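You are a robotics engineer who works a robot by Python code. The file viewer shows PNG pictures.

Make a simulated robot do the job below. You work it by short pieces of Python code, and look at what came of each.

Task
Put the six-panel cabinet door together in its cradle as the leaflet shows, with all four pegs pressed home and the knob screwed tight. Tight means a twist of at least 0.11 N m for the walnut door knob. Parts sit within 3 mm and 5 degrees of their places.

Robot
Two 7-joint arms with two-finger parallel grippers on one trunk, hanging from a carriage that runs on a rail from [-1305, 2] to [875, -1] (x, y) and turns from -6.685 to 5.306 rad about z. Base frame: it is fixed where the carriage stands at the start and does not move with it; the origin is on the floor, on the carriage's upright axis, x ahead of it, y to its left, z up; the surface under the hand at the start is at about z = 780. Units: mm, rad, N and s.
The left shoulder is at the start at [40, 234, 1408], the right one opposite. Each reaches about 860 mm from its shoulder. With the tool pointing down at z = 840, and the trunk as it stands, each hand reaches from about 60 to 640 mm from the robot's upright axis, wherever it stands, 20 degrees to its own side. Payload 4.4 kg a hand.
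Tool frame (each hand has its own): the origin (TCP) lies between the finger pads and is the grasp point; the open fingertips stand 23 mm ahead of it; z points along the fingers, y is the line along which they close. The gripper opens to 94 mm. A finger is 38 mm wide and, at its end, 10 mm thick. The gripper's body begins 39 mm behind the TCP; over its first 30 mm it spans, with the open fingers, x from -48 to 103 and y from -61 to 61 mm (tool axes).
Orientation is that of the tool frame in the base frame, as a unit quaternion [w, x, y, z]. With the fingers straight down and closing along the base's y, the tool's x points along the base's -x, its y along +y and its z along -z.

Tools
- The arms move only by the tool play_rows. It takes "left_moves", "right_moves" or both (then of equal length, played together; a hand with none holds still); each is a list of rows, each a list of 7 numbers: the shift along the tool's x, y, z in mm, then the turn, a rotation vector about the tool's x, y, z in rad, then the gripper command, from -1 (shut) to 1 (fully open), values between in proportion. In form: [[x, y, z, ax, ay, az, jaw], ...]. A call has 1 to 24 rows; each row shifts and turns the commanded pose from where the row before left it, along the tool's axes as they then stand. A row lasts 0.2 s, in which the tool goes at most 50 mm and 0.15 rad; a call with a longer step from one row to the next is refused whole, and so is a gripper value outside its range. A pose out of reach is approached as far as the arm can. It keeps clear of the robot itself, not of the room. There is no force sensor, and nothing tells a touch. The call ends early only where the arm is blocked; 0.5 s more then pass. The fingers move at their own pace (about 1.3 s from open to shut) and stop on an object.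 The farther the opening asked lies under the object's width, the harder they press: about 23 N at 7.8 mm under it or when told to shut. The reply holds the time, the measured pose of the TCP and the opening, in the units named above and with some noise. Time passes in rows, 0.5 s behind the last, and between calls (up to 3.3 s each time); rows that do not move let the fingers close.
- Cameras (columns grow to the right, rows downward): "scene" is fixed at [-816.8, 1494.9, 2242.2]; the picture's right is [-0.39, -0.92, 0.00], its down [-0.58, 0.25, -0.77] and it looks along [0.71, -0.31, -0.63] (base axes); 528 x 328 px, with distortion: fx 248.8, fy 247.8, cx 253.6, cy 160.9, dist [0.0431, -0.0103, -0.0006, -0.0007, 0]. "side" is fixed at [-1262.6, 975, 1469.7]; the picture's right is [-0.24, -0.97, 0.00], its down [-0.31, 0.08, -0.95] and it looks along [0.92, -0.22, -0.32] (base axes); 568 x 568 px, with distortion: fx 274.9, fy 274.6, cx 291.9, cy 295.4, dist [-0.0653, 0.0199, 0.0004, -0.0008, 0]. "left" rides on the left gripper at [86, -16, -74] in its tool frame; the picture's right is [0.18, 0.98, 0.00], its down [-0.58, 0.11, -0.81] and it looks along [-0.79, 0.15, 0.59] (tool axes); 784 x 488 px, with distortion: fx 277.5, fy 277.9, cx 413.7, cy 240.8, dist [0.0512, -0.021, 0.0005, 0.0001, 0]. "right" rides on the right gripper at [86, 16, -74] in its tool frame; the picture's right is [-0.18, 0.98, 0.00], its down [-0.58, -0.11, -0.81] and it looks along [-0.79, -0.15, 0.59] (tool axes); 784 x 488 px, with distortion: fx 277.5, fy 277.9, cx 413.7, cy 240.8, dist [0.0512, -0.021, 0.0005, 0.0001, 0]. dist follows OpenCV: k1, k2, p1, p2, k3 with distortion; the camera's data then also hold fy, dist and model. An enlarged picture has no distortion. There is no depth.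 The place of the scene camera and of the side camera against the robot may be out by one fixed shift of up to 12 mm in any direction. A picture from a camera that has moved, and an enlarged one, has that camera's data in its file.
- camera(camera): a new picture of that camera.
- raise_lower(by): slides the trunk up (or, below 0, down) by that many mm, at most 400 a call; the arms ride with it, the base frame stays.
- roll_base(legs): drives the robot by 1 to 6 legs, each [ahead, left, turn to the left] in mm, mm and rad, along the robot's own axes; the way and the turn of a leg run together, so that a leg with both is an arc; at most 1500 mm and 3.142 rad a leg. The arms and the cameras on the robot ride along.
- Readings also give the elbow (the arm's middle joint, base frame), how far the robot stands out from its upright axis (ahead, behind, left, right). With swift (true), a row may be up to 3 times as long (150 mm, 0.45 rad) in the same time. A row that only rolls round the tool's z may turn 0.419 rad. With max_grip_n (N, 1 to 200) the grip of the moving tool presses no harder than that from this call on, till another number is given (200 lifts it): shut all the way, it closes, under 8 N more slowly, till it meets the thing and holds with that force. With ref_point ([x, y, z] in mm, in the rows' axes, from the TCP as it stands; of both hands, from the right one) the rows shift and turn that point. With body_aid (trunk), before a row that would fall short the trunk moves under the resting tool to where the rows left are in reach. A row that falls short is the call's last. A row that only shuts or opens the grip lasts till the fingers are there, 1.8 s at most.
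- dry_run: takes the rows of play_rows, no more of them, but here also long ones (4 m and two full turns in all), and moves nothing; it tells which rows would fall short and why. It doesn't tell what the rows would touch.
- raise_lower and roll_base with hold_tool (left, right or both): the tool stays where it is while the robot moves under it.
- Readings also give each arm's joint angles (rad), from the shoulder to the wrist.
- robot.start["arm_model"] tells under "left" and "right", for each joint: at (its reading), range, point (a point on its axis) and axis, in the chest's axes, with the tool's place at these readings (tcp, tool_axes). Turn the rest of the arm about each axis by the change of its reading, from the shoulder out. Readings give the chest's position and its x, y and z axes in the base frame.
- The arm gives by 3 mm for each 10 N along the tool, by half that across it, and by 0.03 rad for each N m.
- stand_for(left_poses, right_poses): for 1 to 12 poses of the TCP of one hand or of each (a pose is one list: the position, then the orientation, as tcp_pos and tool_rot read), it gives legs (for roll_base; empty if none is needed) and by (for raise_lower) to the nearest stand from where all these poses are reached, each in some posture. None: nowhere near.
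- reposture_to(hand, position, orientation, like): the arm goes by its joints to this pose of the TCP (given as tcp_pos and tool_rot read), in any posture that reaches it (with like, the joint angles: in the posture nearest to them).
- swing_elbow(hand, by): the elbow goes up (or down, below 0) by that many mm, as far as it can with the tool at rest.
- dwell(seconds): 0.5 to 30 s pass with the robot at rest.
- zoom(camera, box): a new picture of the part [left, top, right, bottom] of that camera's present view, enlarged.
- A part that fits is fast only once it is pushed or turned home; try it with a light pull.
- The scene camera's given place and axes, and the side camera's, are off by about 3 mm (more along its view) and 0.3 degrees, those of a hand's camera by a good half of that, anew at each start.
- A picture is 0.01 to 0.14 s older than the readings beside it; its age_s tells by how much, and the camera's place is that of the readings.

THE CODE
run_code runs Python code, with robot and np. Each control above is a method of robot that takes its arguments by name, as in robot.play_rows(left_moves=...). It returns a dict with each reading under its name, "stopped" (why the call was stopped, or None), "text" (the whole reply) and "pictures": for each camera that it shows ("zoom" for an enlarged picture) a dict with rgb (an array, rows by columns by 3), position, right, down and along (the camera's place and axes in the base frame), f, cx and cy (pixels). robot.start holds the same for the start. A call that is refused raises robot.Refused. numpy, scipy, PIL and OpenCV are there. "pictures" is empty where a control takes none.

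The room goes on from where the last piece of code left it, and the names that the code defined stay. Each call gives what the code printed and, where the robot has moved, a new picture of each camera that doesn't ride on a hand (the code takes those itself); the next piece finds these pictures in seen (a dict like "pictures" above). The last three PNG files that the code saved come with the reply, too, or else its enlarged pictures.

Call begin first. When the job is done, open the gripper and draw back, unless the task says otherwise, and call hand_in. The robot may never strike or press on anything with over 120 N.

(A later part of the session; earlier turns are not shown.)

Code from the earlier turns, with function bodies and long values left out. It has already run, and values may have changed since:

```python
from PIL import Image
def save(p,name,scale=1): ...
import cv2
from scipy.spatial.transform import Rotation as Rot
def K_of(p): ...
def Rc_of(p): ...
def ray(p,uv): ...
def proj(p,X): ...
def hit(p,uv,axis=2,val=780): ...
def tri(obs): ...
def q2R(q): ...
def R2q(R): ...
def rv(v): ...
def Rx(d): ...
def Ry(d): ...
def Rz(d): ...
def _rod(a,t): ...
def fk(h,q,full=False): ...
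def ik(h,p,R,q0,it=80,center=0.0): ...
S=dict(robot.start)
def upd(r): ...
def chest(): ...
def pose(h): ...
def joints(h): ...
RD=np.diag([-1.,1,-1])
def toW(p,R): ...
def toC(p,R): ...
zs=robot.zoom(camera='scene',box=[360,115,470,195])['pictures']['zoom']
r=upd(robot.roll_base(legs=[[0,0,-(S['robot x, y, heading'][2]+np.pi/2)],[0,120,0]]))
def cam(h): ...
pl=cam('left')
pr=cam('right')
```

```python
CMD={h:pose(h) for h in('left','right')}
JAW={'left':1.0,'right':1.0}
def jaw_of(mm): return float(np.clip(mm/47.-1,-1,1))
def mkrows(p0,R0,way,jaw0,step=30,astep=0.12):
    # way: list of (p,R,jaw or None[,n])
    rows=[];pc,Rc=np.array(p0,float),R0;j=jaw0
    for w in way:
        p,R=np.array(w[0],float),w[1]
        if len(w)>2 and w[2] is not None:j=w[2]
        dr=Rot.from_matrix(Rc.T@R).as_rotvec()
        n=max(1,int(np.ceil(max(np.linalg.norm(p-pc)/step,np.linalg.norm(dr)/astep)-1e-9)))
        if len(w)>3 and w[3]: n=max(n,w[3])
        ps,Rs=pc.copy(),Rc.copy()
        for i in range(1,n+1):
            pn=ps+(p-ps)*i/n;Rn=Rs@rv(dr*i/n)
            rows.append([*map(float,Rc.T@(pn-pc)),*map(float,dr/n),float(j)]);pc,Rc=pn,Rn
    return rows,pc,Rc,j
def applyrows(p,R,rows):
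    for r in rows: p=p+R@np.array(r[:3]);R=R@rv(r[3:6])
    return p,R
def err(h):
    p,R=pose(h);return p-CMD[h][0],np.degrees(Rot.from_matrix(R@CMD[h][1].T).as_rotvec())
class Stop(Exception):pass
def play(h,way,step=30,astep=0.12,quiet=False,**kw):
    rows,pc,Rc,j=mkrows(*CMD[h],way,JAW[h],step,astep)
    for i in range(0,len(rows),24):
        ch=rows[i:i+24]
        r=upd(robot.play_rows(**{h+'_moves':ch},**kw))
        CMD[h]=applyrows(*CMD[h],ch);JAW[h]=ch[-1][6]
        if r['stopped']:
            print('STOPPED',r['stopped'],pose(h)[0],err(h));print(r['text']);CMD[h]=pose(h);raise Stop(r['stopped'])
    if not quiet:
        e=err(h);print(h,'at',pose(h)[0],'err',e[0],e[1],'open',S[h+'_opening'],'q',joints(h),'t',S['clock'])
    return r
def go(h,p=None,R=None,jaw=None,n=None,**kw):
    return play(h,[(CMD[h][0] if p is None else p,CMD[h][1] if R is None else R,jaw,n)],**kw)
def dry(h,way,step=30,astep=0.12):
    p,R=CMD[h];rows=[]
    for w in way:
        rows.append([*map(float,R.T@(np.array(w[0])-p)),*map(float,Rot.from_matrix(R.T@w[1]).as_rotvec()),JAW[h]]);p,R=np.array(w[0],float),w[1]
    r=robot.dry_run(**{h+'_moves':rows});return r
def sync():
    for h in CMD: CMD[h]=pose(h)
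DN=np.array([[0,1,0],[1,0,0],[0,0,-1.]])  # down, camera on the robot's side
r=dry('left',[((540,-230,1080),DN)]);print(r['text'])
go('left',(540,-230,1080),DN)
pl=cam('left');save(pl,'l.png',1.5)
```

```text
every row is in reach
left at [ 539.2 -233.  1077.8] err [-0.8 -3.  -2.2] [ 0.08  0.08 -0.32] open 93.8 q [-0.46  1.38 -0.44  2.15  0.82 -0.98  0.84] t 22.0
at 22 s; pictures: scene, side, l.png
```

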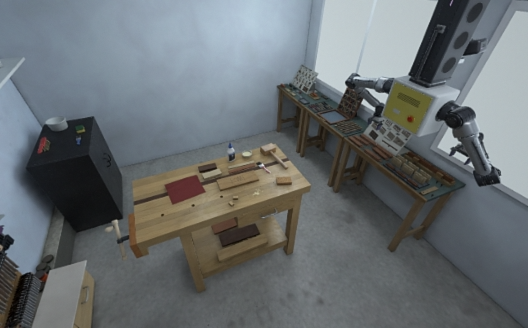

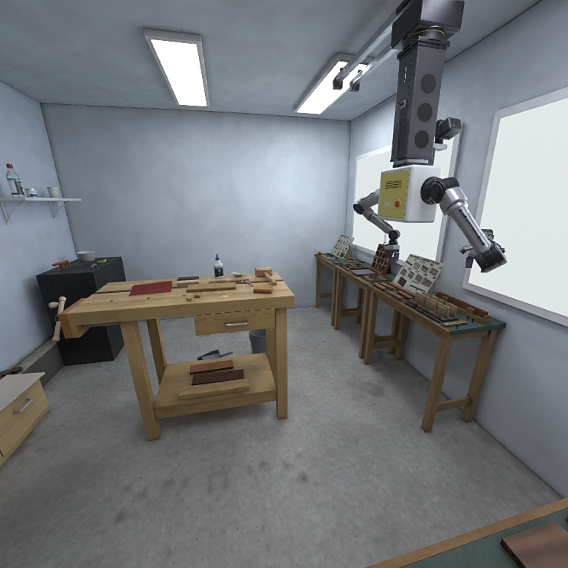

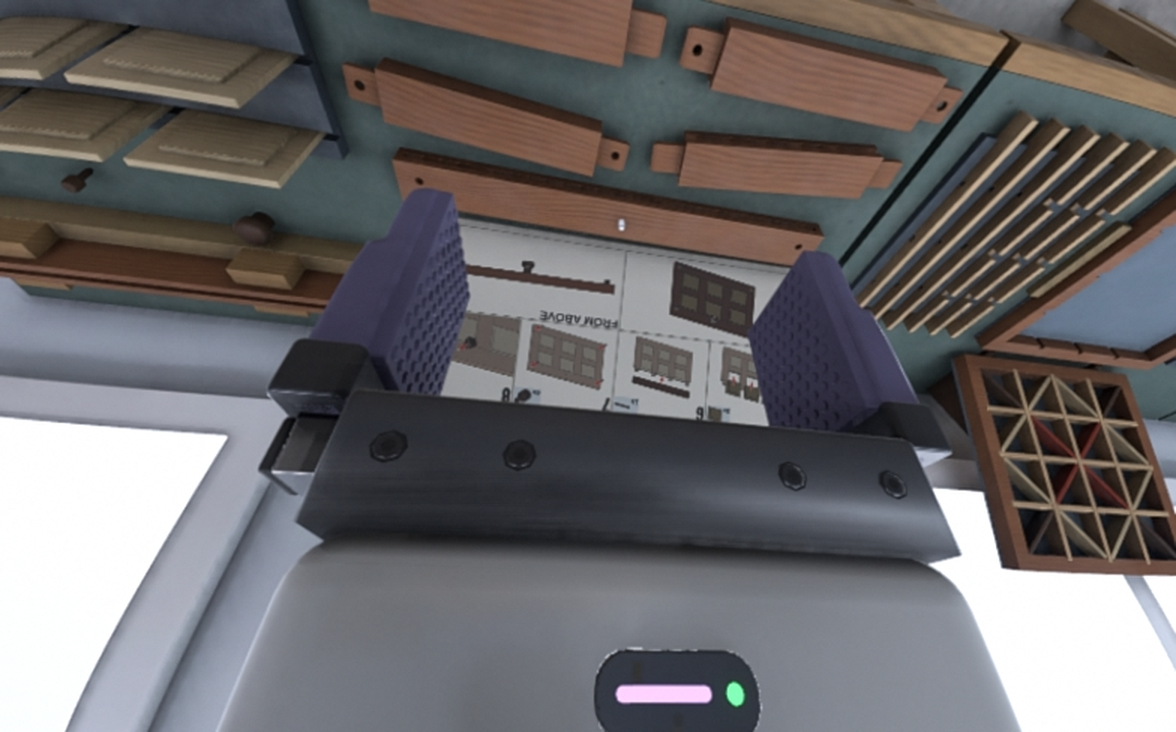

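```python
print(err('left'))
for i in range(3):
    go('left',n=2)
go('left',(580,-330,1080),Rx(-42)@DN)
pl=cam('left');print(err('left'));save(pl,'l.png',1.5)
def zoom(c,box):
    r=upd(robot.zoom(camera=c,box=[float(b) for b in box]));p=r['pictures']['zoom']
    if c in('left','right'): p['tcp'],p['Rt']=pose(c); p['hand']=c
    return p
```

```text
(array([-0.8, -3. , -2.2]), array([ 0.08,  0.08, -0.32]))
left at [ 539.  -232.9 1077.8] err [-1.  -2.9 -2.2] [ 0.08  0.08 -0.32] open 93.8 q [-0.46  1.38 -0.44  2.15  0.82 -0.98  0.84] t 22.5
left at [ 539.  -233.  1077.8] err [-1.  -3.  -2.2] [ 0.08  0.08 -0.32] open 93.8 q [-0.46  1.38 -0.44  2.15  0.82 -0.98  0.84] t 23.0
left at [ 539.  -232.9 1077.8] err [-1.  -2.9 -2.2] [ 0.08  0.08 -0.32] open 93.8 q [-0.46  1.38 -0.44  2.15  0.82 -0.98  0.84] t 23.5
left at [ 581.6 -331.8 1078.2] err [ 1.6 -1.8 -1.8] [ 0.31  0.26 -0.01] open 93.8 q [-0.68  1.19 -0.14  1.98  0.01 -0.48  1.2 ] t 25.4
(array([ 1.6, -1.8, -1.8]), array([ 0.31,  0.26, -0.01]))
at 25 s; pictures: scene, side, l.png
```

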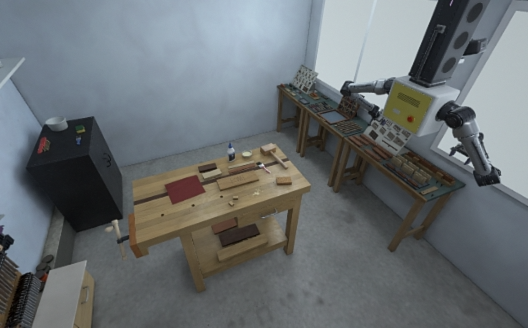

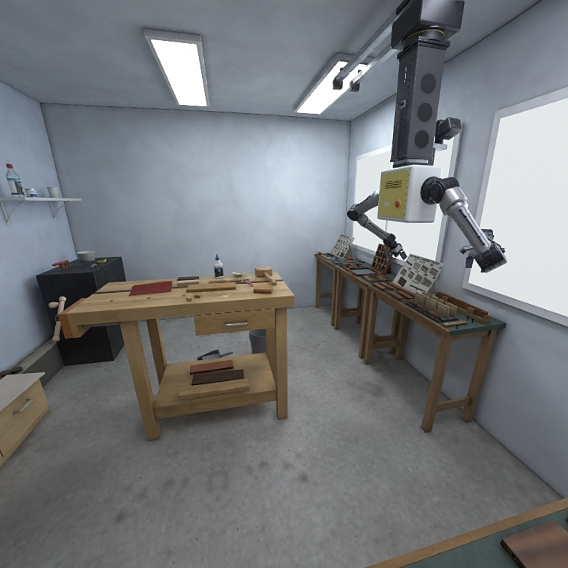

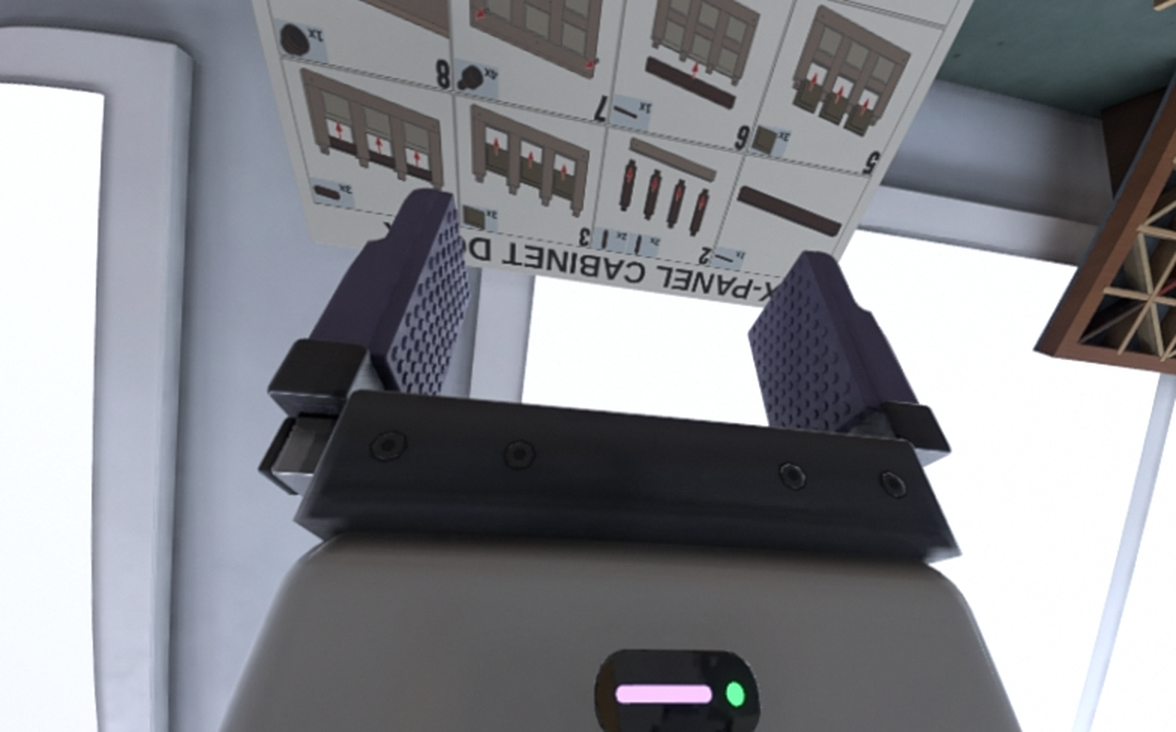

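```python
def save180(p,name,scale=1):
    q=dict(p);q['rgb']=p['rgb'][::-1,::-1];save(q,name,scale)
a=zoom('left',[370,0,620,180]);save180(a,'a.png',1.5)
b=zoom('left',[180,0,420,170]);save180(b,'b.png',1.5)
go('left',(580,-350,1020),Rx(-20)@DN)
c=zoom('left',[170,0,640,200]);save180(c,'c.png',2)
```

```text
left at [ 579.6 -349.7 1016.3] err [-0.4  0.3 -3.7] [0.05 0.09 0.07] open 93.8 q [-0.11  1.19 -0.66  1.77  0.65 -0.68  0.74] t 26.8
at 27 s; pictures: scene, side, a.png, b.png, c.png
```

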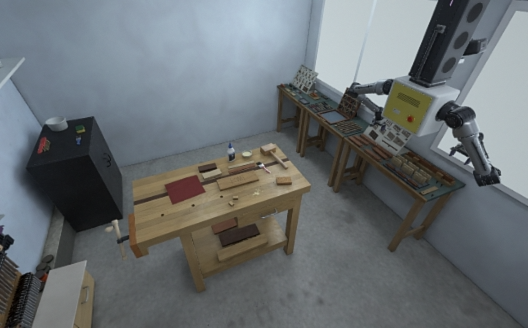

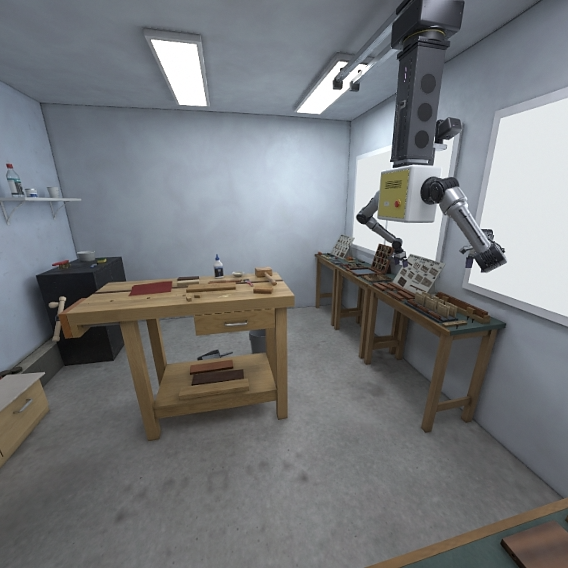

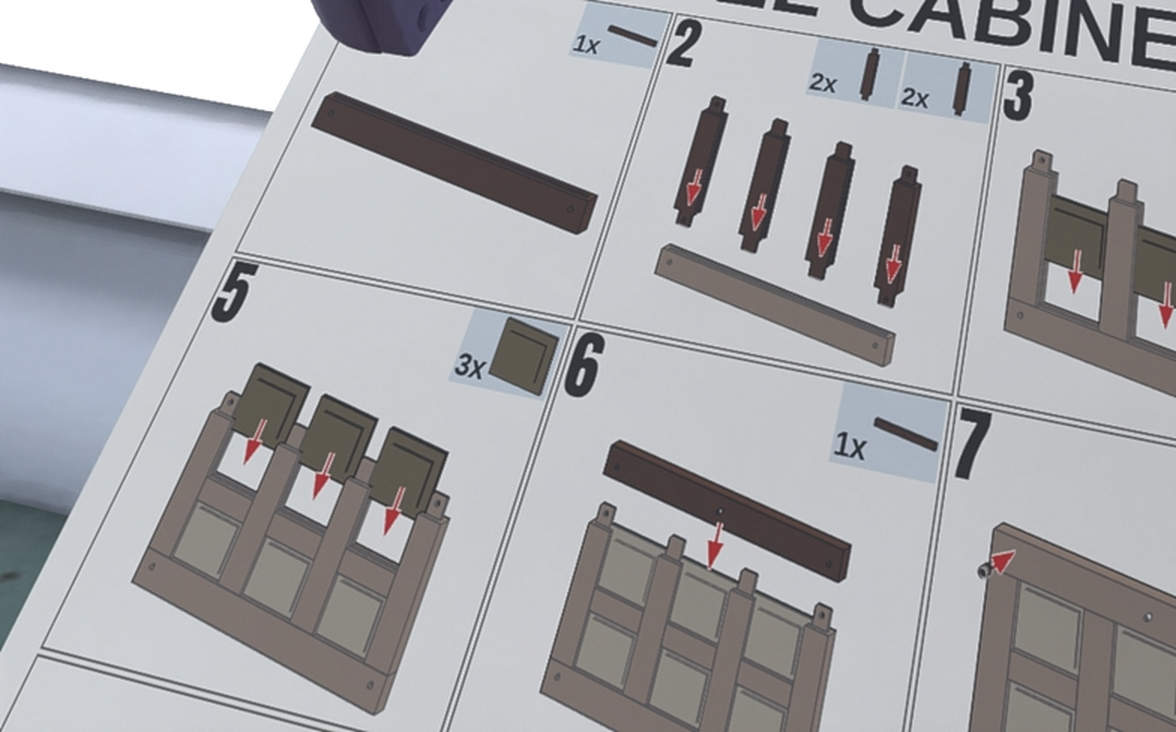

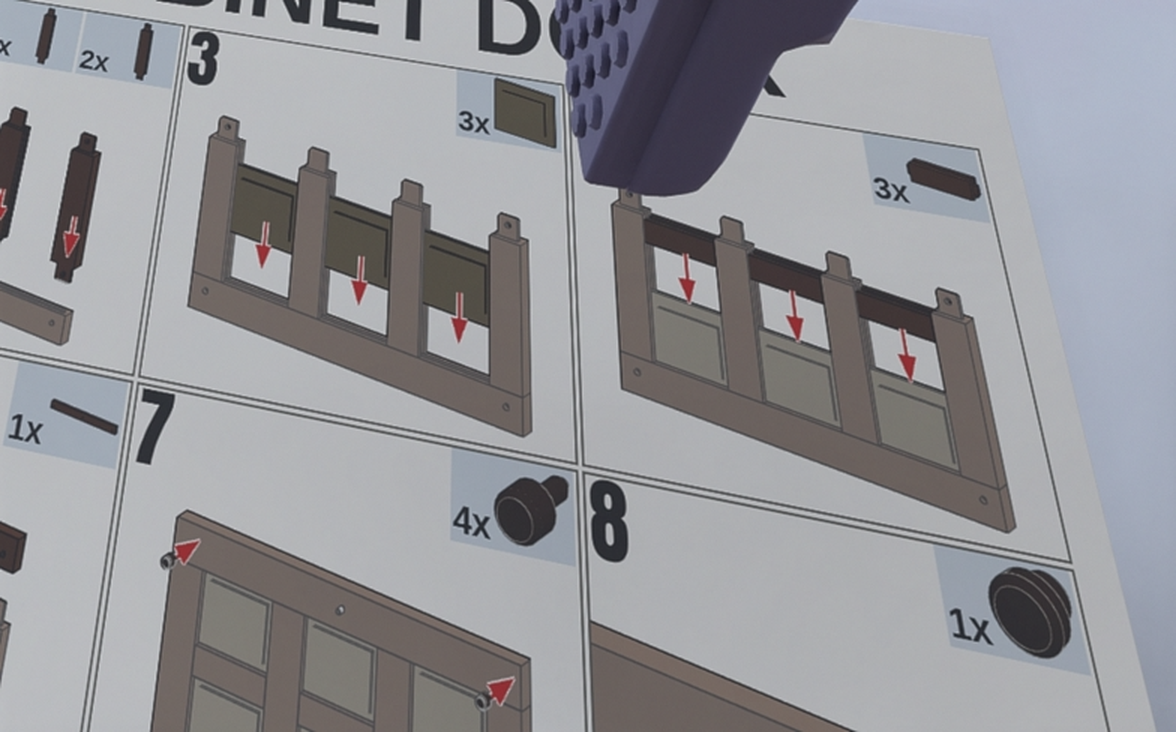

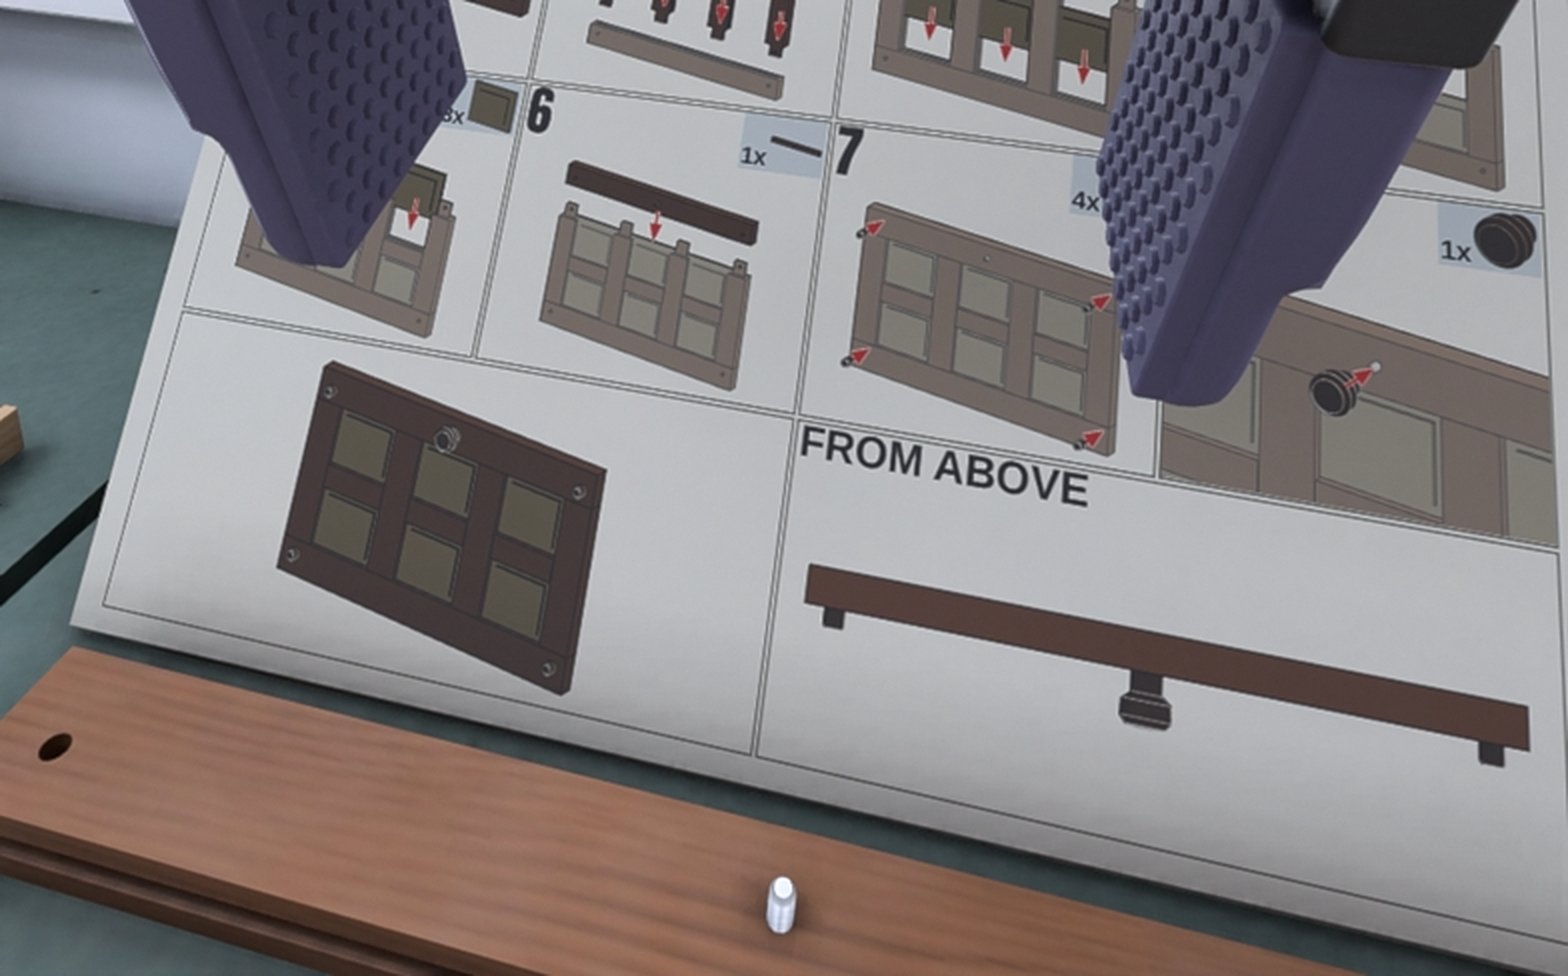

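```python
DF=np.array([[0,-1,0],[-1,0,0],[0,0,-1.]]); FW=Rx(-90)@DF
def mv(h,way,fix=1,tol=0.35,rtol=0.15,**kw):
    # free-air move measured from the real pose, then trimmed
    CMD[h]=pose(h); q=kw.pop('quiet',False)
    play(h,way,quiet=True,**kw)
    p,R=np.array(way[-1][0],float),way[-1][1]
    for i in range(fix):
        e=err(h)
        if np.abs(e[0]).max()<tol and np.abs(e[1]).max()<rtol:break
        CMD[h]=pose(h);play(h,[(p,R,None,2)],quiet=True)
    if not q:
        e=err(h);print(h,'at',pose(h)[0],'err',e[0],e[1],'open',S[h+'_opening'],'q',joints(h),'t',S['clock'])
def to(h,p=None,R=None,jaw=None,**kw):
    mv(h,[(CMD[h][0] if p is None else p,CMD[h][1] if R is None else R,jaw)],**kw)
CAMOFF={'left':np.array([86,-16,-74.]),'right':np.array([86,16,-74.])}
from PIL import ImageDraw
def ortho(p,axis,val,ur,vr,res=4,grid=10,name=None):
    # axis 2: u=x (drawn growing to the LEFT, as the robot sees it), v=y (down = toward robot); axis 1: u=x (left), v=z (up); axis 0: u=y (right), v=z (up)
    nu=int((ur[1]-ur[0])*res);nv=int((vr[1]-vr[0])*res)
    us=ur[1]-(np.arange(nu)+.5)/res if axis else ur[0]+(np.arange(nu)+.5)/res
    vs=vr[0]+(np.arange(nv)+.5)/res if axis==2 else vr[1]-(np.arange(nv)+.5)/res
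    U,V=np.meshgrid(us,vs);W=np.full_like(U,val)
    X=np.stack({2:[U,V,W],1:[U,W,V],0:[W,U,V]}[axis],-1).reshape(-1,3)
    Xc=(X-np.array(p['position']))@Rc_of(p).T
    x=Xc[:,0]/Xc[:,2];y=Xc[:,1]/Xc[:,2]
    d=np.array(p.get('dist',np.zeros(5)));r2=x*x+y*y;k=1+d[0]*r2+d[1]*r2**2
    xd=x*k+2*d[2]*x*y+d[3]*(r2+2*x*x);yd=y*k+d[2]*(r2+2*y*y)+2*d[3]*x*y
    mx=(xd*p['f']+p['cx']);my=(yd*p.get('fy',p['f'])+p['cy']);bad=(Xc[:,2]<=0)|((r2>4)&(abs(d[0])>0));mx[bad]=-9
    img=cv2.remap(np.ascontiguousarray(p['rgb']),mx.reshape(nv,nu).astype(np.float32),my.reshape(nv,nu).astype(np.float32),cv2.INTER_CUBIC)
    if name is None: return img,us,vs
    return draw_grid(img,us,vs,grid,name)
def draw_grid(img,us,vs,grid,name,gain=1.0):
    im=Image.fromarray(np.clip(255*(img/255.)**(1/gain),0,255).astype(np.uint8));dr=ImageDraw.Draw(im,'RGBA')
    if grid:
        for u in np.arange(np.ceil(us.min()/grid)*grid,us.max(),grid):
            c=(u-us[0])/(us[1]-us[0]);dr.line([(c,0),(c,len(vs))],fill=(0,255,255,60));dr.text((c+2,2),'%g'%u,fill=(255,255,0,255))
        for v in np.arange(np.ceil(vs.min()/grid)*grid,vs.max(),grid):
            c=(v-vs[0])/(vs[1]-vs[0]);dr.line([(0,c),(len(us),c)],fill=(0,255,255,60));dr.text((2,c+2),'%g'%v,fill=(255,255,0,255))
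    im.save(name);return im
SV=Rx(-30)@DF
way=[((520,-300,1080),DN),((520,-300,1080),Rz(-90)@DN),((520,-300,1080),DF),((540,-290,1000),SV)]
print(dry('left',way)['text'])
mv('left',way)
pl=cam('left');save(pl,'l.png',1.5)
ortho(pl,2,798,(280,850),(-470,-190),2.5,20,'a.png')
```

```text
every row is in reach
left at [ 539.7 -290.3  998.9] err [-0.3 -0.3 -1.1] [0.26 0.14 0.21] open 93.8 q [-0.1   1.25 -0.97  1.9  -0.09 -0.6  -1.65] t 35.8
at 36 s; pictures: scene, side, l.png, a.png
```

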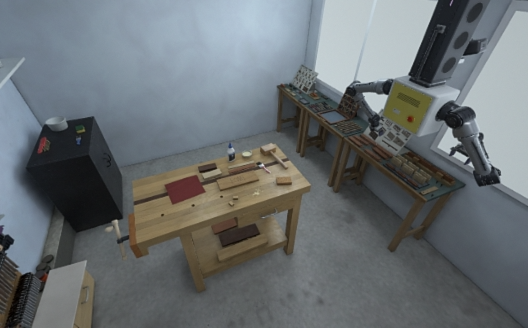

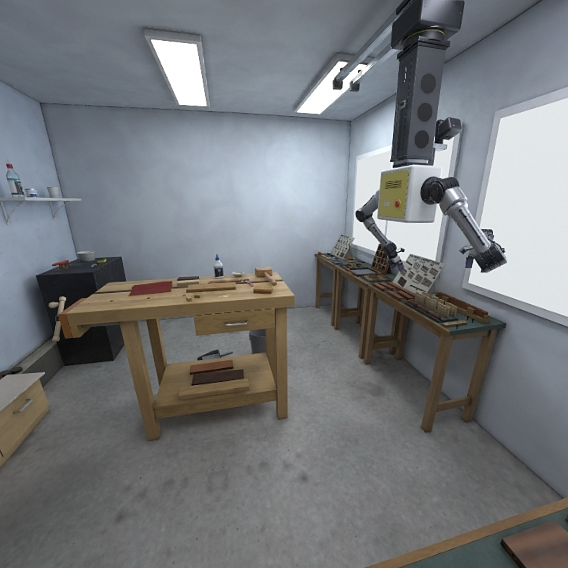

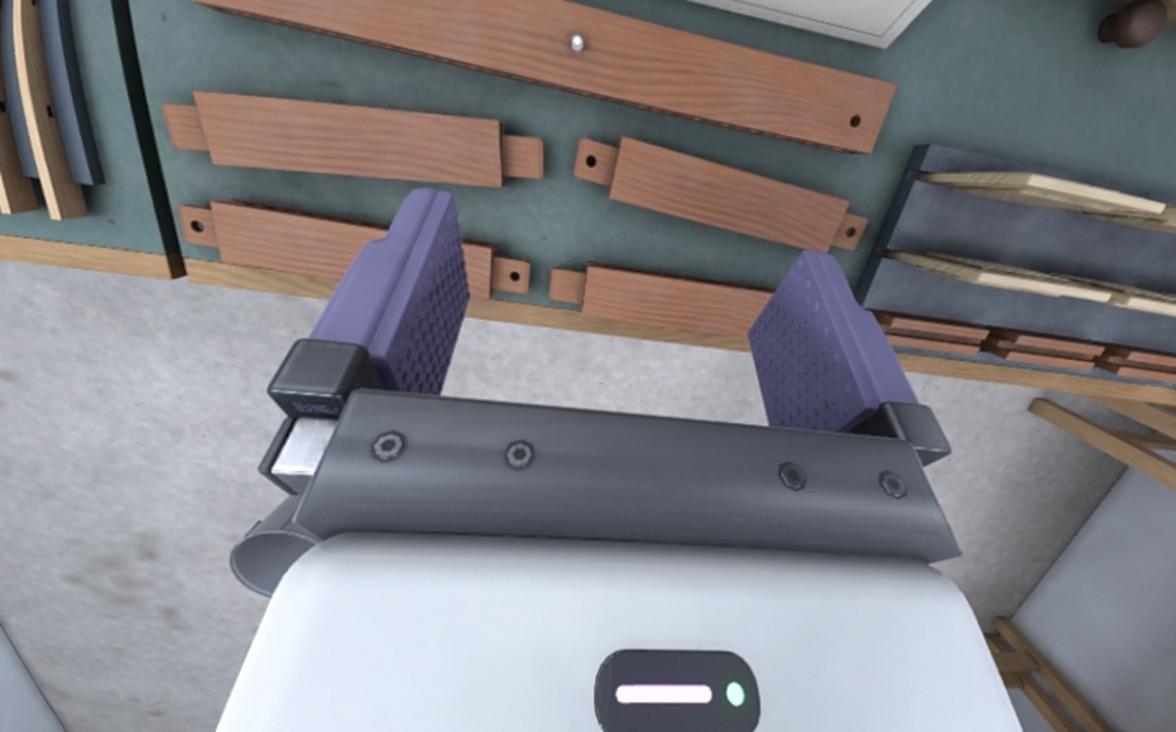

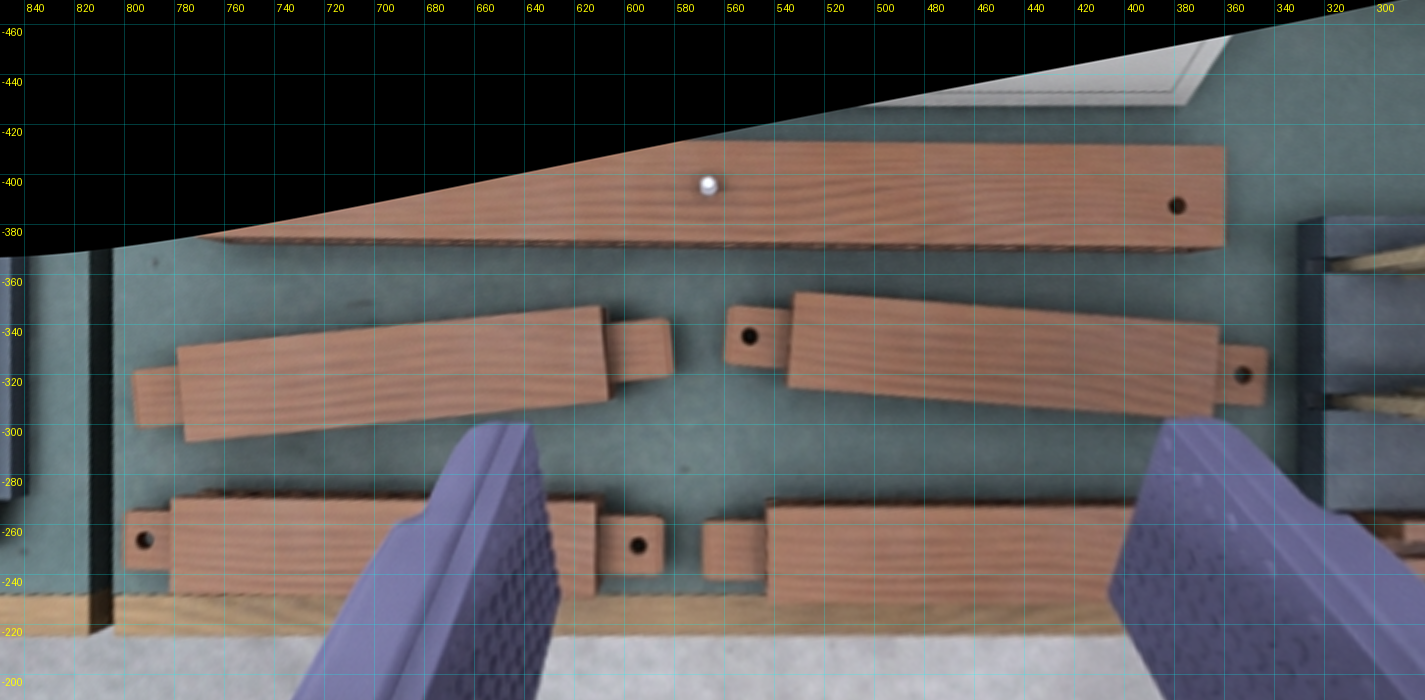

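```python
r=upd(robot.raise_lower(by=-100,hold_tool='both'));print(r['text']);sync()
way=[((-60,-380,1100),DN),((-60,-380,1100),Rz(90)@DN),((-60,-380,1100),DF),((90,-450,1010),SV)]
print(dry('right',way)['text'])
mv('right',way)
pr=cam('right');save(pr,'r.png',1.5)
ortho(pr,2,845,(-160,380),(-600,-380),2.5,20,'a.png')
```

```text
clock: 38.0
left_tcp_pos: [541.4, -289.8, 1000.4]
left_tool_rot: [0.182, 0.685, -0.682, 0.181]
left_opening: 93.8
left_joint angles: [-0.103, 1.496, -0.935, 2.185, 0.017, -0.689, -1.602]
left_elbow: [721.5, -66.5, 1370.5]
right_tcp_pos: [-111.0, -335.6, 1147.5]
right_tool_rot: [0.0, 0.716, 0.698, 0.001]
right_opening: 93.9
right_joint angles: [0.468, 0.775, -0.691, 2.375, 1.016, -2.011, 1.133]
right_elbow: [-370.0, -178.5, 1186.0]
trunk travel left (down, up): [-644.0, 126.0]
robot x, y, heading: [118.0, -1.1, -1.599]
stands out: [392.0, 94.0, 678.0, 563.0]
chest position: [117.8, -1.4, 1426.7]
chest axes: [[-0.0243, -0.9997, 0.0], [0.9997, -0.0243, 0.0001], [-0.0001, 0.0, 1.0]]
every row is in reach
right at [  90.  -449.  1009.6] err [ 0.   1.  -0.4] [ 0.34 -0.02 -0.08] open 93.9 q [ 0.95  0.36 -1.67  1.82  0.4  -1.42 -1.55] t 47.8
at 48 s; pictures: scene, side, r.png, a.png
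```

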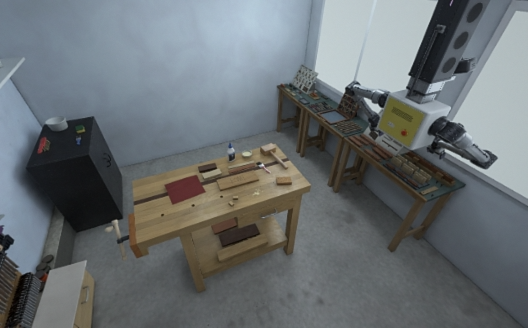

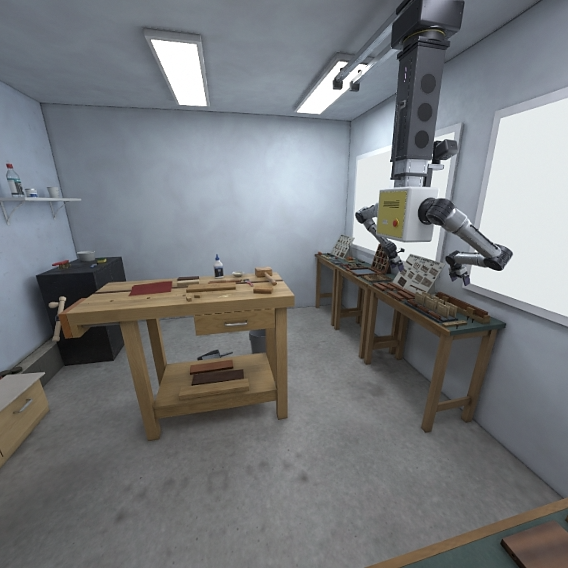

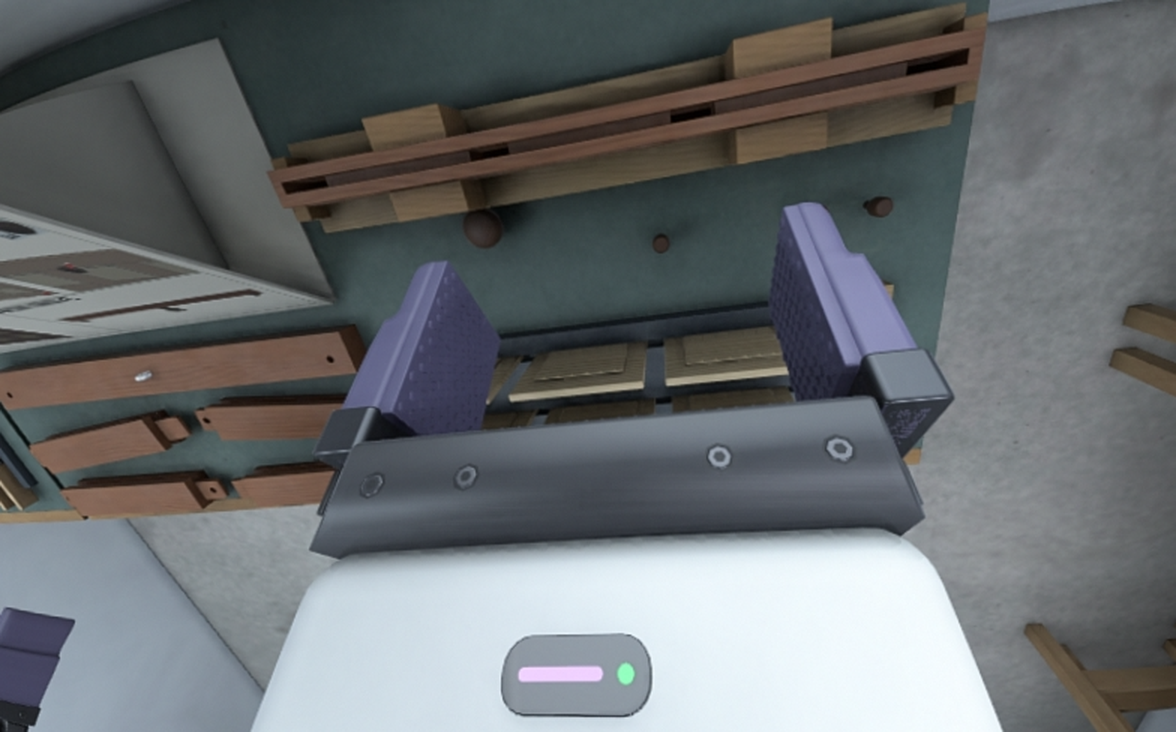

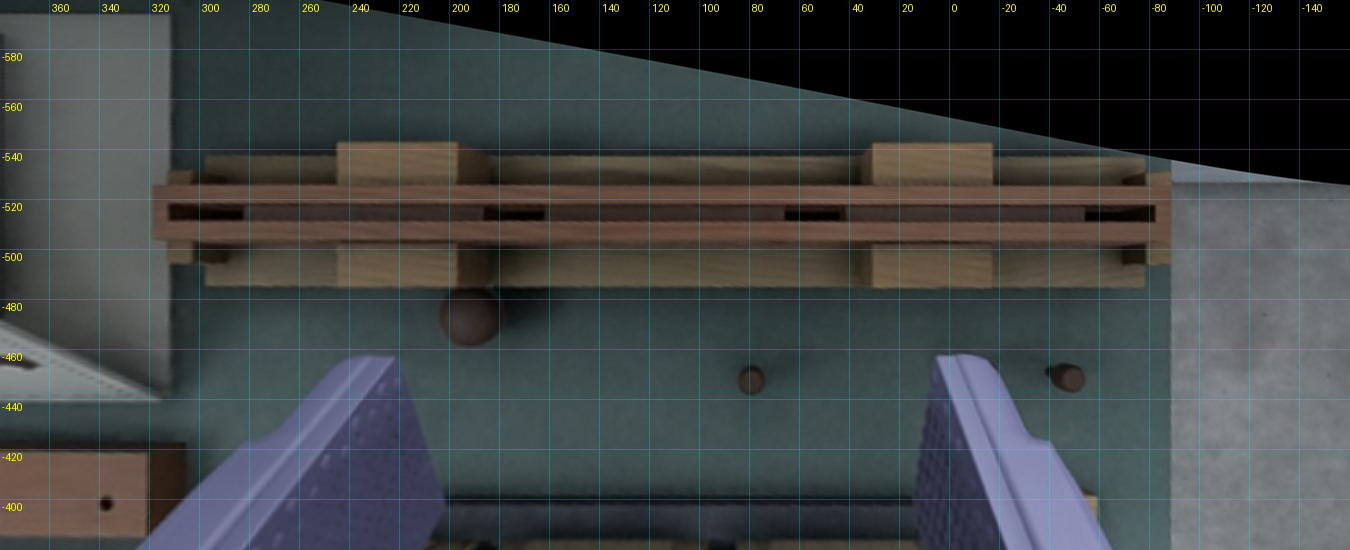

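```python
DIRF={'left':np.array([-0.43,0.10,0.90]),'right':np.array([-0.43,-0.10,0.90])}
for h in DIRF: DIRF[h]/=np.linalg.norm(DIRF[h])
def lookp(h,target,dist,R): return np.array(target,float)-dist*(R@DIRF[h])-R@CAMOFF[h]
def zoomat(h,X,w=196):
    # enlarged picture centred on a world point
    p,R=pose(h);c=NOM[h];pp=dict(c);pp['position']=p+R@c['t'];A=R@c['A'];pp['right'],pp['down'],pp['along']=A.T
    u,v=proj(pp,X)[0];hh=w*488/784
    l=np.clip(u-w/2,0,784-w);t=np.clip(v-hh/2,0,488-hh)
    return zoom(h,[l,t,l+w,t+hh])
NOM={}
for h,p in (('left',pl),('right',pr)):
    NOM[h]=dict(t=p['Rt'].T@(p['position']-p['tcp']),A=p['Rt'].T@Rc_of(p).T,f=p['f'],fy=p['fy'],cx=p['cx'],cy=p['cy'],dist=p['dist'])
    print(h,NOM[h]['t'],np.round(NOM[h]['A'],4).tolist())
CAL=[]
T=np.array([100,-490,830.])
views=[(SV,260),(Rx(-55)@DF,270),(Rx(-75)@DF,290),(Rz(25)@Rx(-55)@DF,270),(Rz(-45)@Rx(-50)@DF,270),(Rz(-80)@Rx(-30)@DF,260),(Rz(-130)@Rx(-10)@DF,270),(Rz(-180)@Rx(5)@DF,270),(Rz(-90)@Rx(-10)@DF,290),(Rx(-10)@DF,260),(Rx(-45)@DF,330)]
way=[(lookp('right',T,d,R),R) for R,d in views]
for w in way: print(w[0])
print(dry('right',way)['text'])
```

```text
left [ 87.05 -18.09 -75.62] [[0.1864, -0.5814, -0.792], [0.9825, 0.1111, 0.1497], [0.001, -0.806, 0.5919]]
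right [ 87.93  16.71 -74.33] [[-0.1818, -0.5827, -0.7921], [0.9833, -0.1075, -0.1465], [0.0002, -0.8055, 0.5926]]
[  90.06 -432.39  980.83]
[  89.07 -369.15  951.02]
[  87.07 -319.92  915.32]
[  39.02 -385.09  951.02]
[ 169.94 -404.6   961.09]
[ 155.01 -470.21  980.83]
[ 106.94 -481.55 1001.03]
[ 110.93 -445.62  995.17]
[  94.55 -477.07 1020.2 ]
[  90.06 -487.45  991.44]
[  83.08 -372.11 1026.45]
every row is in reach
at 48 s; pictures: scene, side
```

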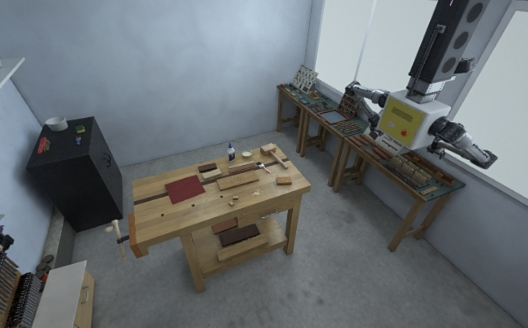

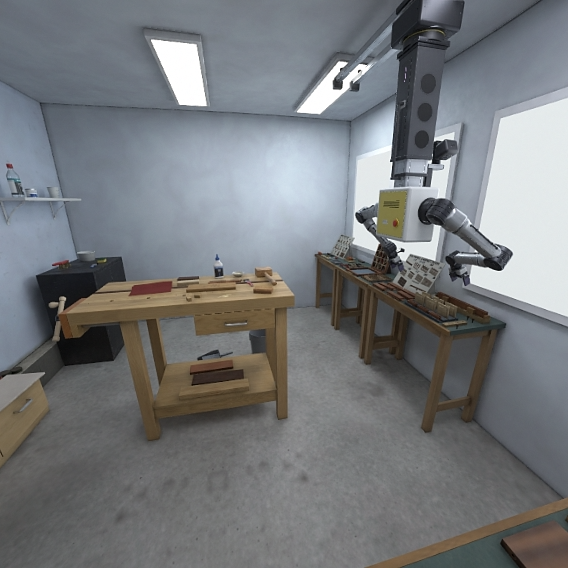

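```python
r=robot.camera(camera='right');print(list(r.keys()));print(r['text'])
for i in range(4):
    r=upd(robot.dwell(seconds=0.5))
    for h in('left','right'):
        p=cam(h);print(h,S['clock'],p['tcp'],np.round(S[h+'_tool_rot'],3).tolist(),p['position'],p['Rt'].T@(p['position']-p['tcp']),np.degrees(Rot.from_matrix(p['Rt'].T@Rc_of(p).T@NOM[h]['A'].T).as_rotvec()),'fk',toW(*fk(h,joints(h)))[0])
print(S['right_tool_rot'],S['right_joint angles'],S['chest position'])
```

```text
['stopped', 'text', 'taken', 'pictures']
taken
left 48.3 [ 541.3 -289.9  999.9] [0.182, 0.685, -0.682, 0.181] [ 557.9 -327.8 1107.4] [ 86.31 -16.19 -74.54] [ 0.02 -0.02  0.02] fk [ 539.87 -289.29  999.65]
right 48.3 [  90.1 -448.9 1009.5] [-0.181, -0.683, 0.684, -0.181] [  73.2 -488.5 1117.6] [ 87.93  16.81 -74.33] [ 0.   -0.02  0.  ] fk [  89.79 -450.2  1011.43]
left 48.8 [ 541.3 -289.9  999.9] [0.182, 0.685, -0.682, 0.181] [ 557.9 -327.8 1107.4] [ 86.31 -16.19 -74.54] [ 0.01 -0.02  0.03] fk [ 539.87 -289.29  999.65]
right 48.8 [  90.  -448.9 1009.5] [-0.181, -0.683, 0.684, -0.181] [  73.2 -488.5 1117.6] [ 87.93  16.71 -74.33] [-0.   -0.02 -0.  ] fk [  89.79 -450.2  1011.43]
left 49.3 [ 541.3 -289.9  999.9] [0.182, 0.685, -0.682, 0.181] [ 557.9 -327.8 1107.4] [ 86.31 -16.19 -74.54] [ 0.01 -0.02  0.03] fk [ 539.87 -289.29  999.65]
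right 49.3 [  90.1 -448.9 1009.5] [-0.181, -0.683, 0.684, -0.181] [  73.2 -488.5 1117.6] [ 87.93  16.81 -74.33] [ 0.   -0.02 -0.  ] fk [  89.79 -450.2  1011.43]
left 49.8 [ 541.3 -289.9  999.9] [0.182, 0.685, -0.682, 0.181] [ 557.9 -327.8 1107.4] [ 86.31 -16.19 -74.54] [ 0.01 -0.02  0.03] fk [ 539.87 -289.29  999.65]
right 49.8 [  90.1 -448.9 1009.5] [-0.181, -0.683, 0.684, -0.181] [  73.3 -488.5 1117.6] [ 87.93  16.71 -74.33] [ 0.   -0.02 -0.  ] fk [  89.79 -450.2  1011.43]
[-0.181, -0.683, 0.684, -0.181] [0.951, 0.361, -1.665, 1.817, 0.401, -1.417, -1.555] [117.8, -0.5, 1428.6]
at 50 s; pictures: scene, side
```

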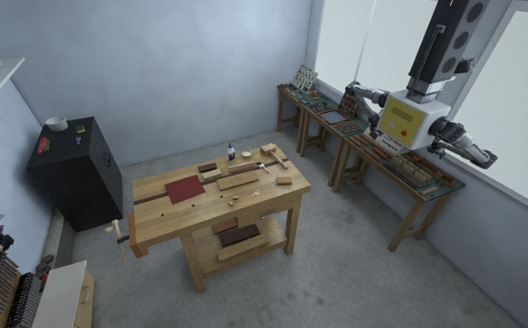

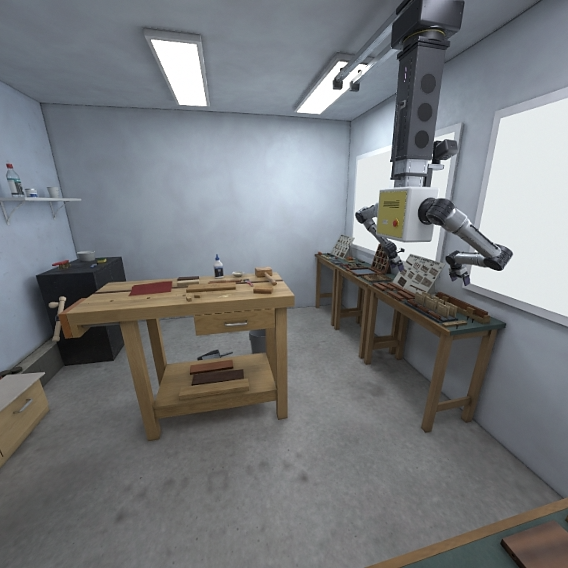

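```python
for h in NOM: NOM[h]['t']=CAMOFF[h].copy()
def shot(h,X=None,w=392):
    p=cam(h) if X is None else zoomat(h,X,w)
    p['cmd']=(CMD[h][0].copy(),CMD[h][1].copy());p['q']=joints(h);p['chest']=chest();return p
views=[(SV,260),(Rx(-55)@DF,290),(Rx(-65)@DF,340),(Rz(25)@Rx(-55)@DF,290),(Rz(-45)@Rx(-50)@DF,270),(Rz(-80)@Rx(-30)@DF,260),(Rz(-130)@Rx(-10)@DF,270),(Rz(-180)@Rx(5)@DF,270),(Rz(-90)@Rx(-10)@DF,290),(Rx(-10)@DF,260),(Rx(-45)@DF,330)]
way=[(lookp('right',T,d,R),R) for R,d in views]
print([w[0].round().tolist() for w in way])
sync()
for w in way:
    go('right',w[0],w[1],quiet=True)
    p=shot('right',T,440);CAL.append(p)
    e=err('right');print(e[0],e[1],p['position']-CMD['right'][0]-CMD['right'][1]@CAMOFF['right'],joints('right'),S['right_elbow'],S['chest position'])
def sheet(ps,name,cols=3,sc=0.6):
    ims=[Image.fromarray(p['rgb'] if isinstance(p,dict) else np.asarray(p)) for p in ps];w,h=int(ims[0].width*sc),int(ims[0].height*sc)
    out=Image.new('RGB',(w*cols,h*((len(ims)+cols-1)//cols)))
    for i,im in enumerate(ims): out.paste(im.resize((w,h),Image.LANCZOS),((i%cols)*w,(i//cols)*h))
    out.save(name)
sheet(CAL,'a.png')
```

```text
[[90.0, -432.0, 981.0], [87.0, -359.0, 968.0], [82.0, -306.0, 982.0], [33.0, -377.0, 968.0], [170.0, -405.0, 961.0], [155.0, -470.0, 981.0], [107.0, -482.0, 1001.0], [111.0, -446.0, 995.0], [95.0, -477.0, 1020.0], [90.0, -487.0, 991.0], [83.0, -372.0, 1026.0]]
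[ 0.84 -0.51  1.17] [-0.02  0.18  0.04] [0.34 0.07 2.38] [ 0.9   0.35 -1.7   1.79  0.33 -1.4  -1.52] [-225.9, -312.8, 1199.5] [117.8, -0.5, 1428.6]
[ 0.33 -1.94 -1.15] [-0.38 -0.07  0.04] [-0.17 -0.93  0.66] [ 0.75  0.34 -1.9   1.89 -0.32 -1.61 -1.27] [-221.3, -276.1, 1157.8] [117.8, -0.5, 1428.6]
[ 0.92 -1.   -0.37] [-0.18 -0.19  0.31] [-0.08  0.98 -0.78] [ 0.68  0.34 -2.01  1.96 -0.58 -1.79 -1.25] [-218.9, -250.3, 1138.9] [118.8, -0.6, 1427.3]
[ 3.13 -4.03 -1.55] [ 0.06 -0.05  0.16] [ 1.5  -2.6  -0.64] [ 0.96  0.56 -2.1   1.97 -0.41 -1.11 -1.31] [-300.3, -293.9, 1225.2] [119.0, -0.5, 1427.2]
[-0.44 -0.5   0.51] [ 0.08 -0.22 -0.25] [-0.82 -1.31  1.36] [ 0.65 -0.09 -1.56  1.32 -0.06 -1.97 -1.01] [-58.0, -258.5, 1129.9] [118.7, -0.6, 1427.3]
[ 2.19 -1.49  0.47] [-0.14 -0.35  0.02] [1.28 0.96 0.18] [ 0.66 -0.17 -1.1   1.1   0.14 -1.95 -0.8 ] [-33.0, -270.4, 1149.0] [118.8, -0.5, 1427.3]
[ 1.96 -2.05  0.07] [-0.2  -0.29  0.11] [0.81 0.11 1.16] [ 0.51 -0.11 -0.65  1.33  0.18 -1.97 -0.24] [-62.0, -238.8, 1117.1] [118.9, -0.6, 1427.3]
[ 0.17 -2.48  0.83] [-0.19  0.    0.08] [-0.63 -0.4   1.71] [ 0.27 -0.15 -0.53  1.61 -0.04 -1.83  0.52] [-48.9, -159.5, 1078.4] [118.8, -0.7, 1427.4]
[ 1.55 -3.63 -0.5 ] [-0.09 -0.02  0.24] [ 1.09 -1.93  0.89] [ 0.61  0.06 -0.91  1.47  0.4  -1.94 -0.71] [-118.3, -268.1, 1128.7] [118.8, -0.6, 1427.4]
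[-0.66 -1.75  0.56] [-0.39 -0.    0.  ] [ 0.34 -1.9   1.35] [ 0.79  0.27 -1.29  1.54  0.66 -1.49 -2.  ] [-191.9, -301.1, 1174.1] [118.7, -0.7, 1427.4]
[ 0.82 -3.49  1.05] [-0.33 -0.49  0.29] [-0.48 -0.3   1.21] [ 0.64  0.41 -1.55  2.06 -0.15 -1.62 -1.61] [-240.6, -240.9, 1141.7] [118.8, -0.7, 1427.4]
at 71 s; pictures: scene, side, a.png
```

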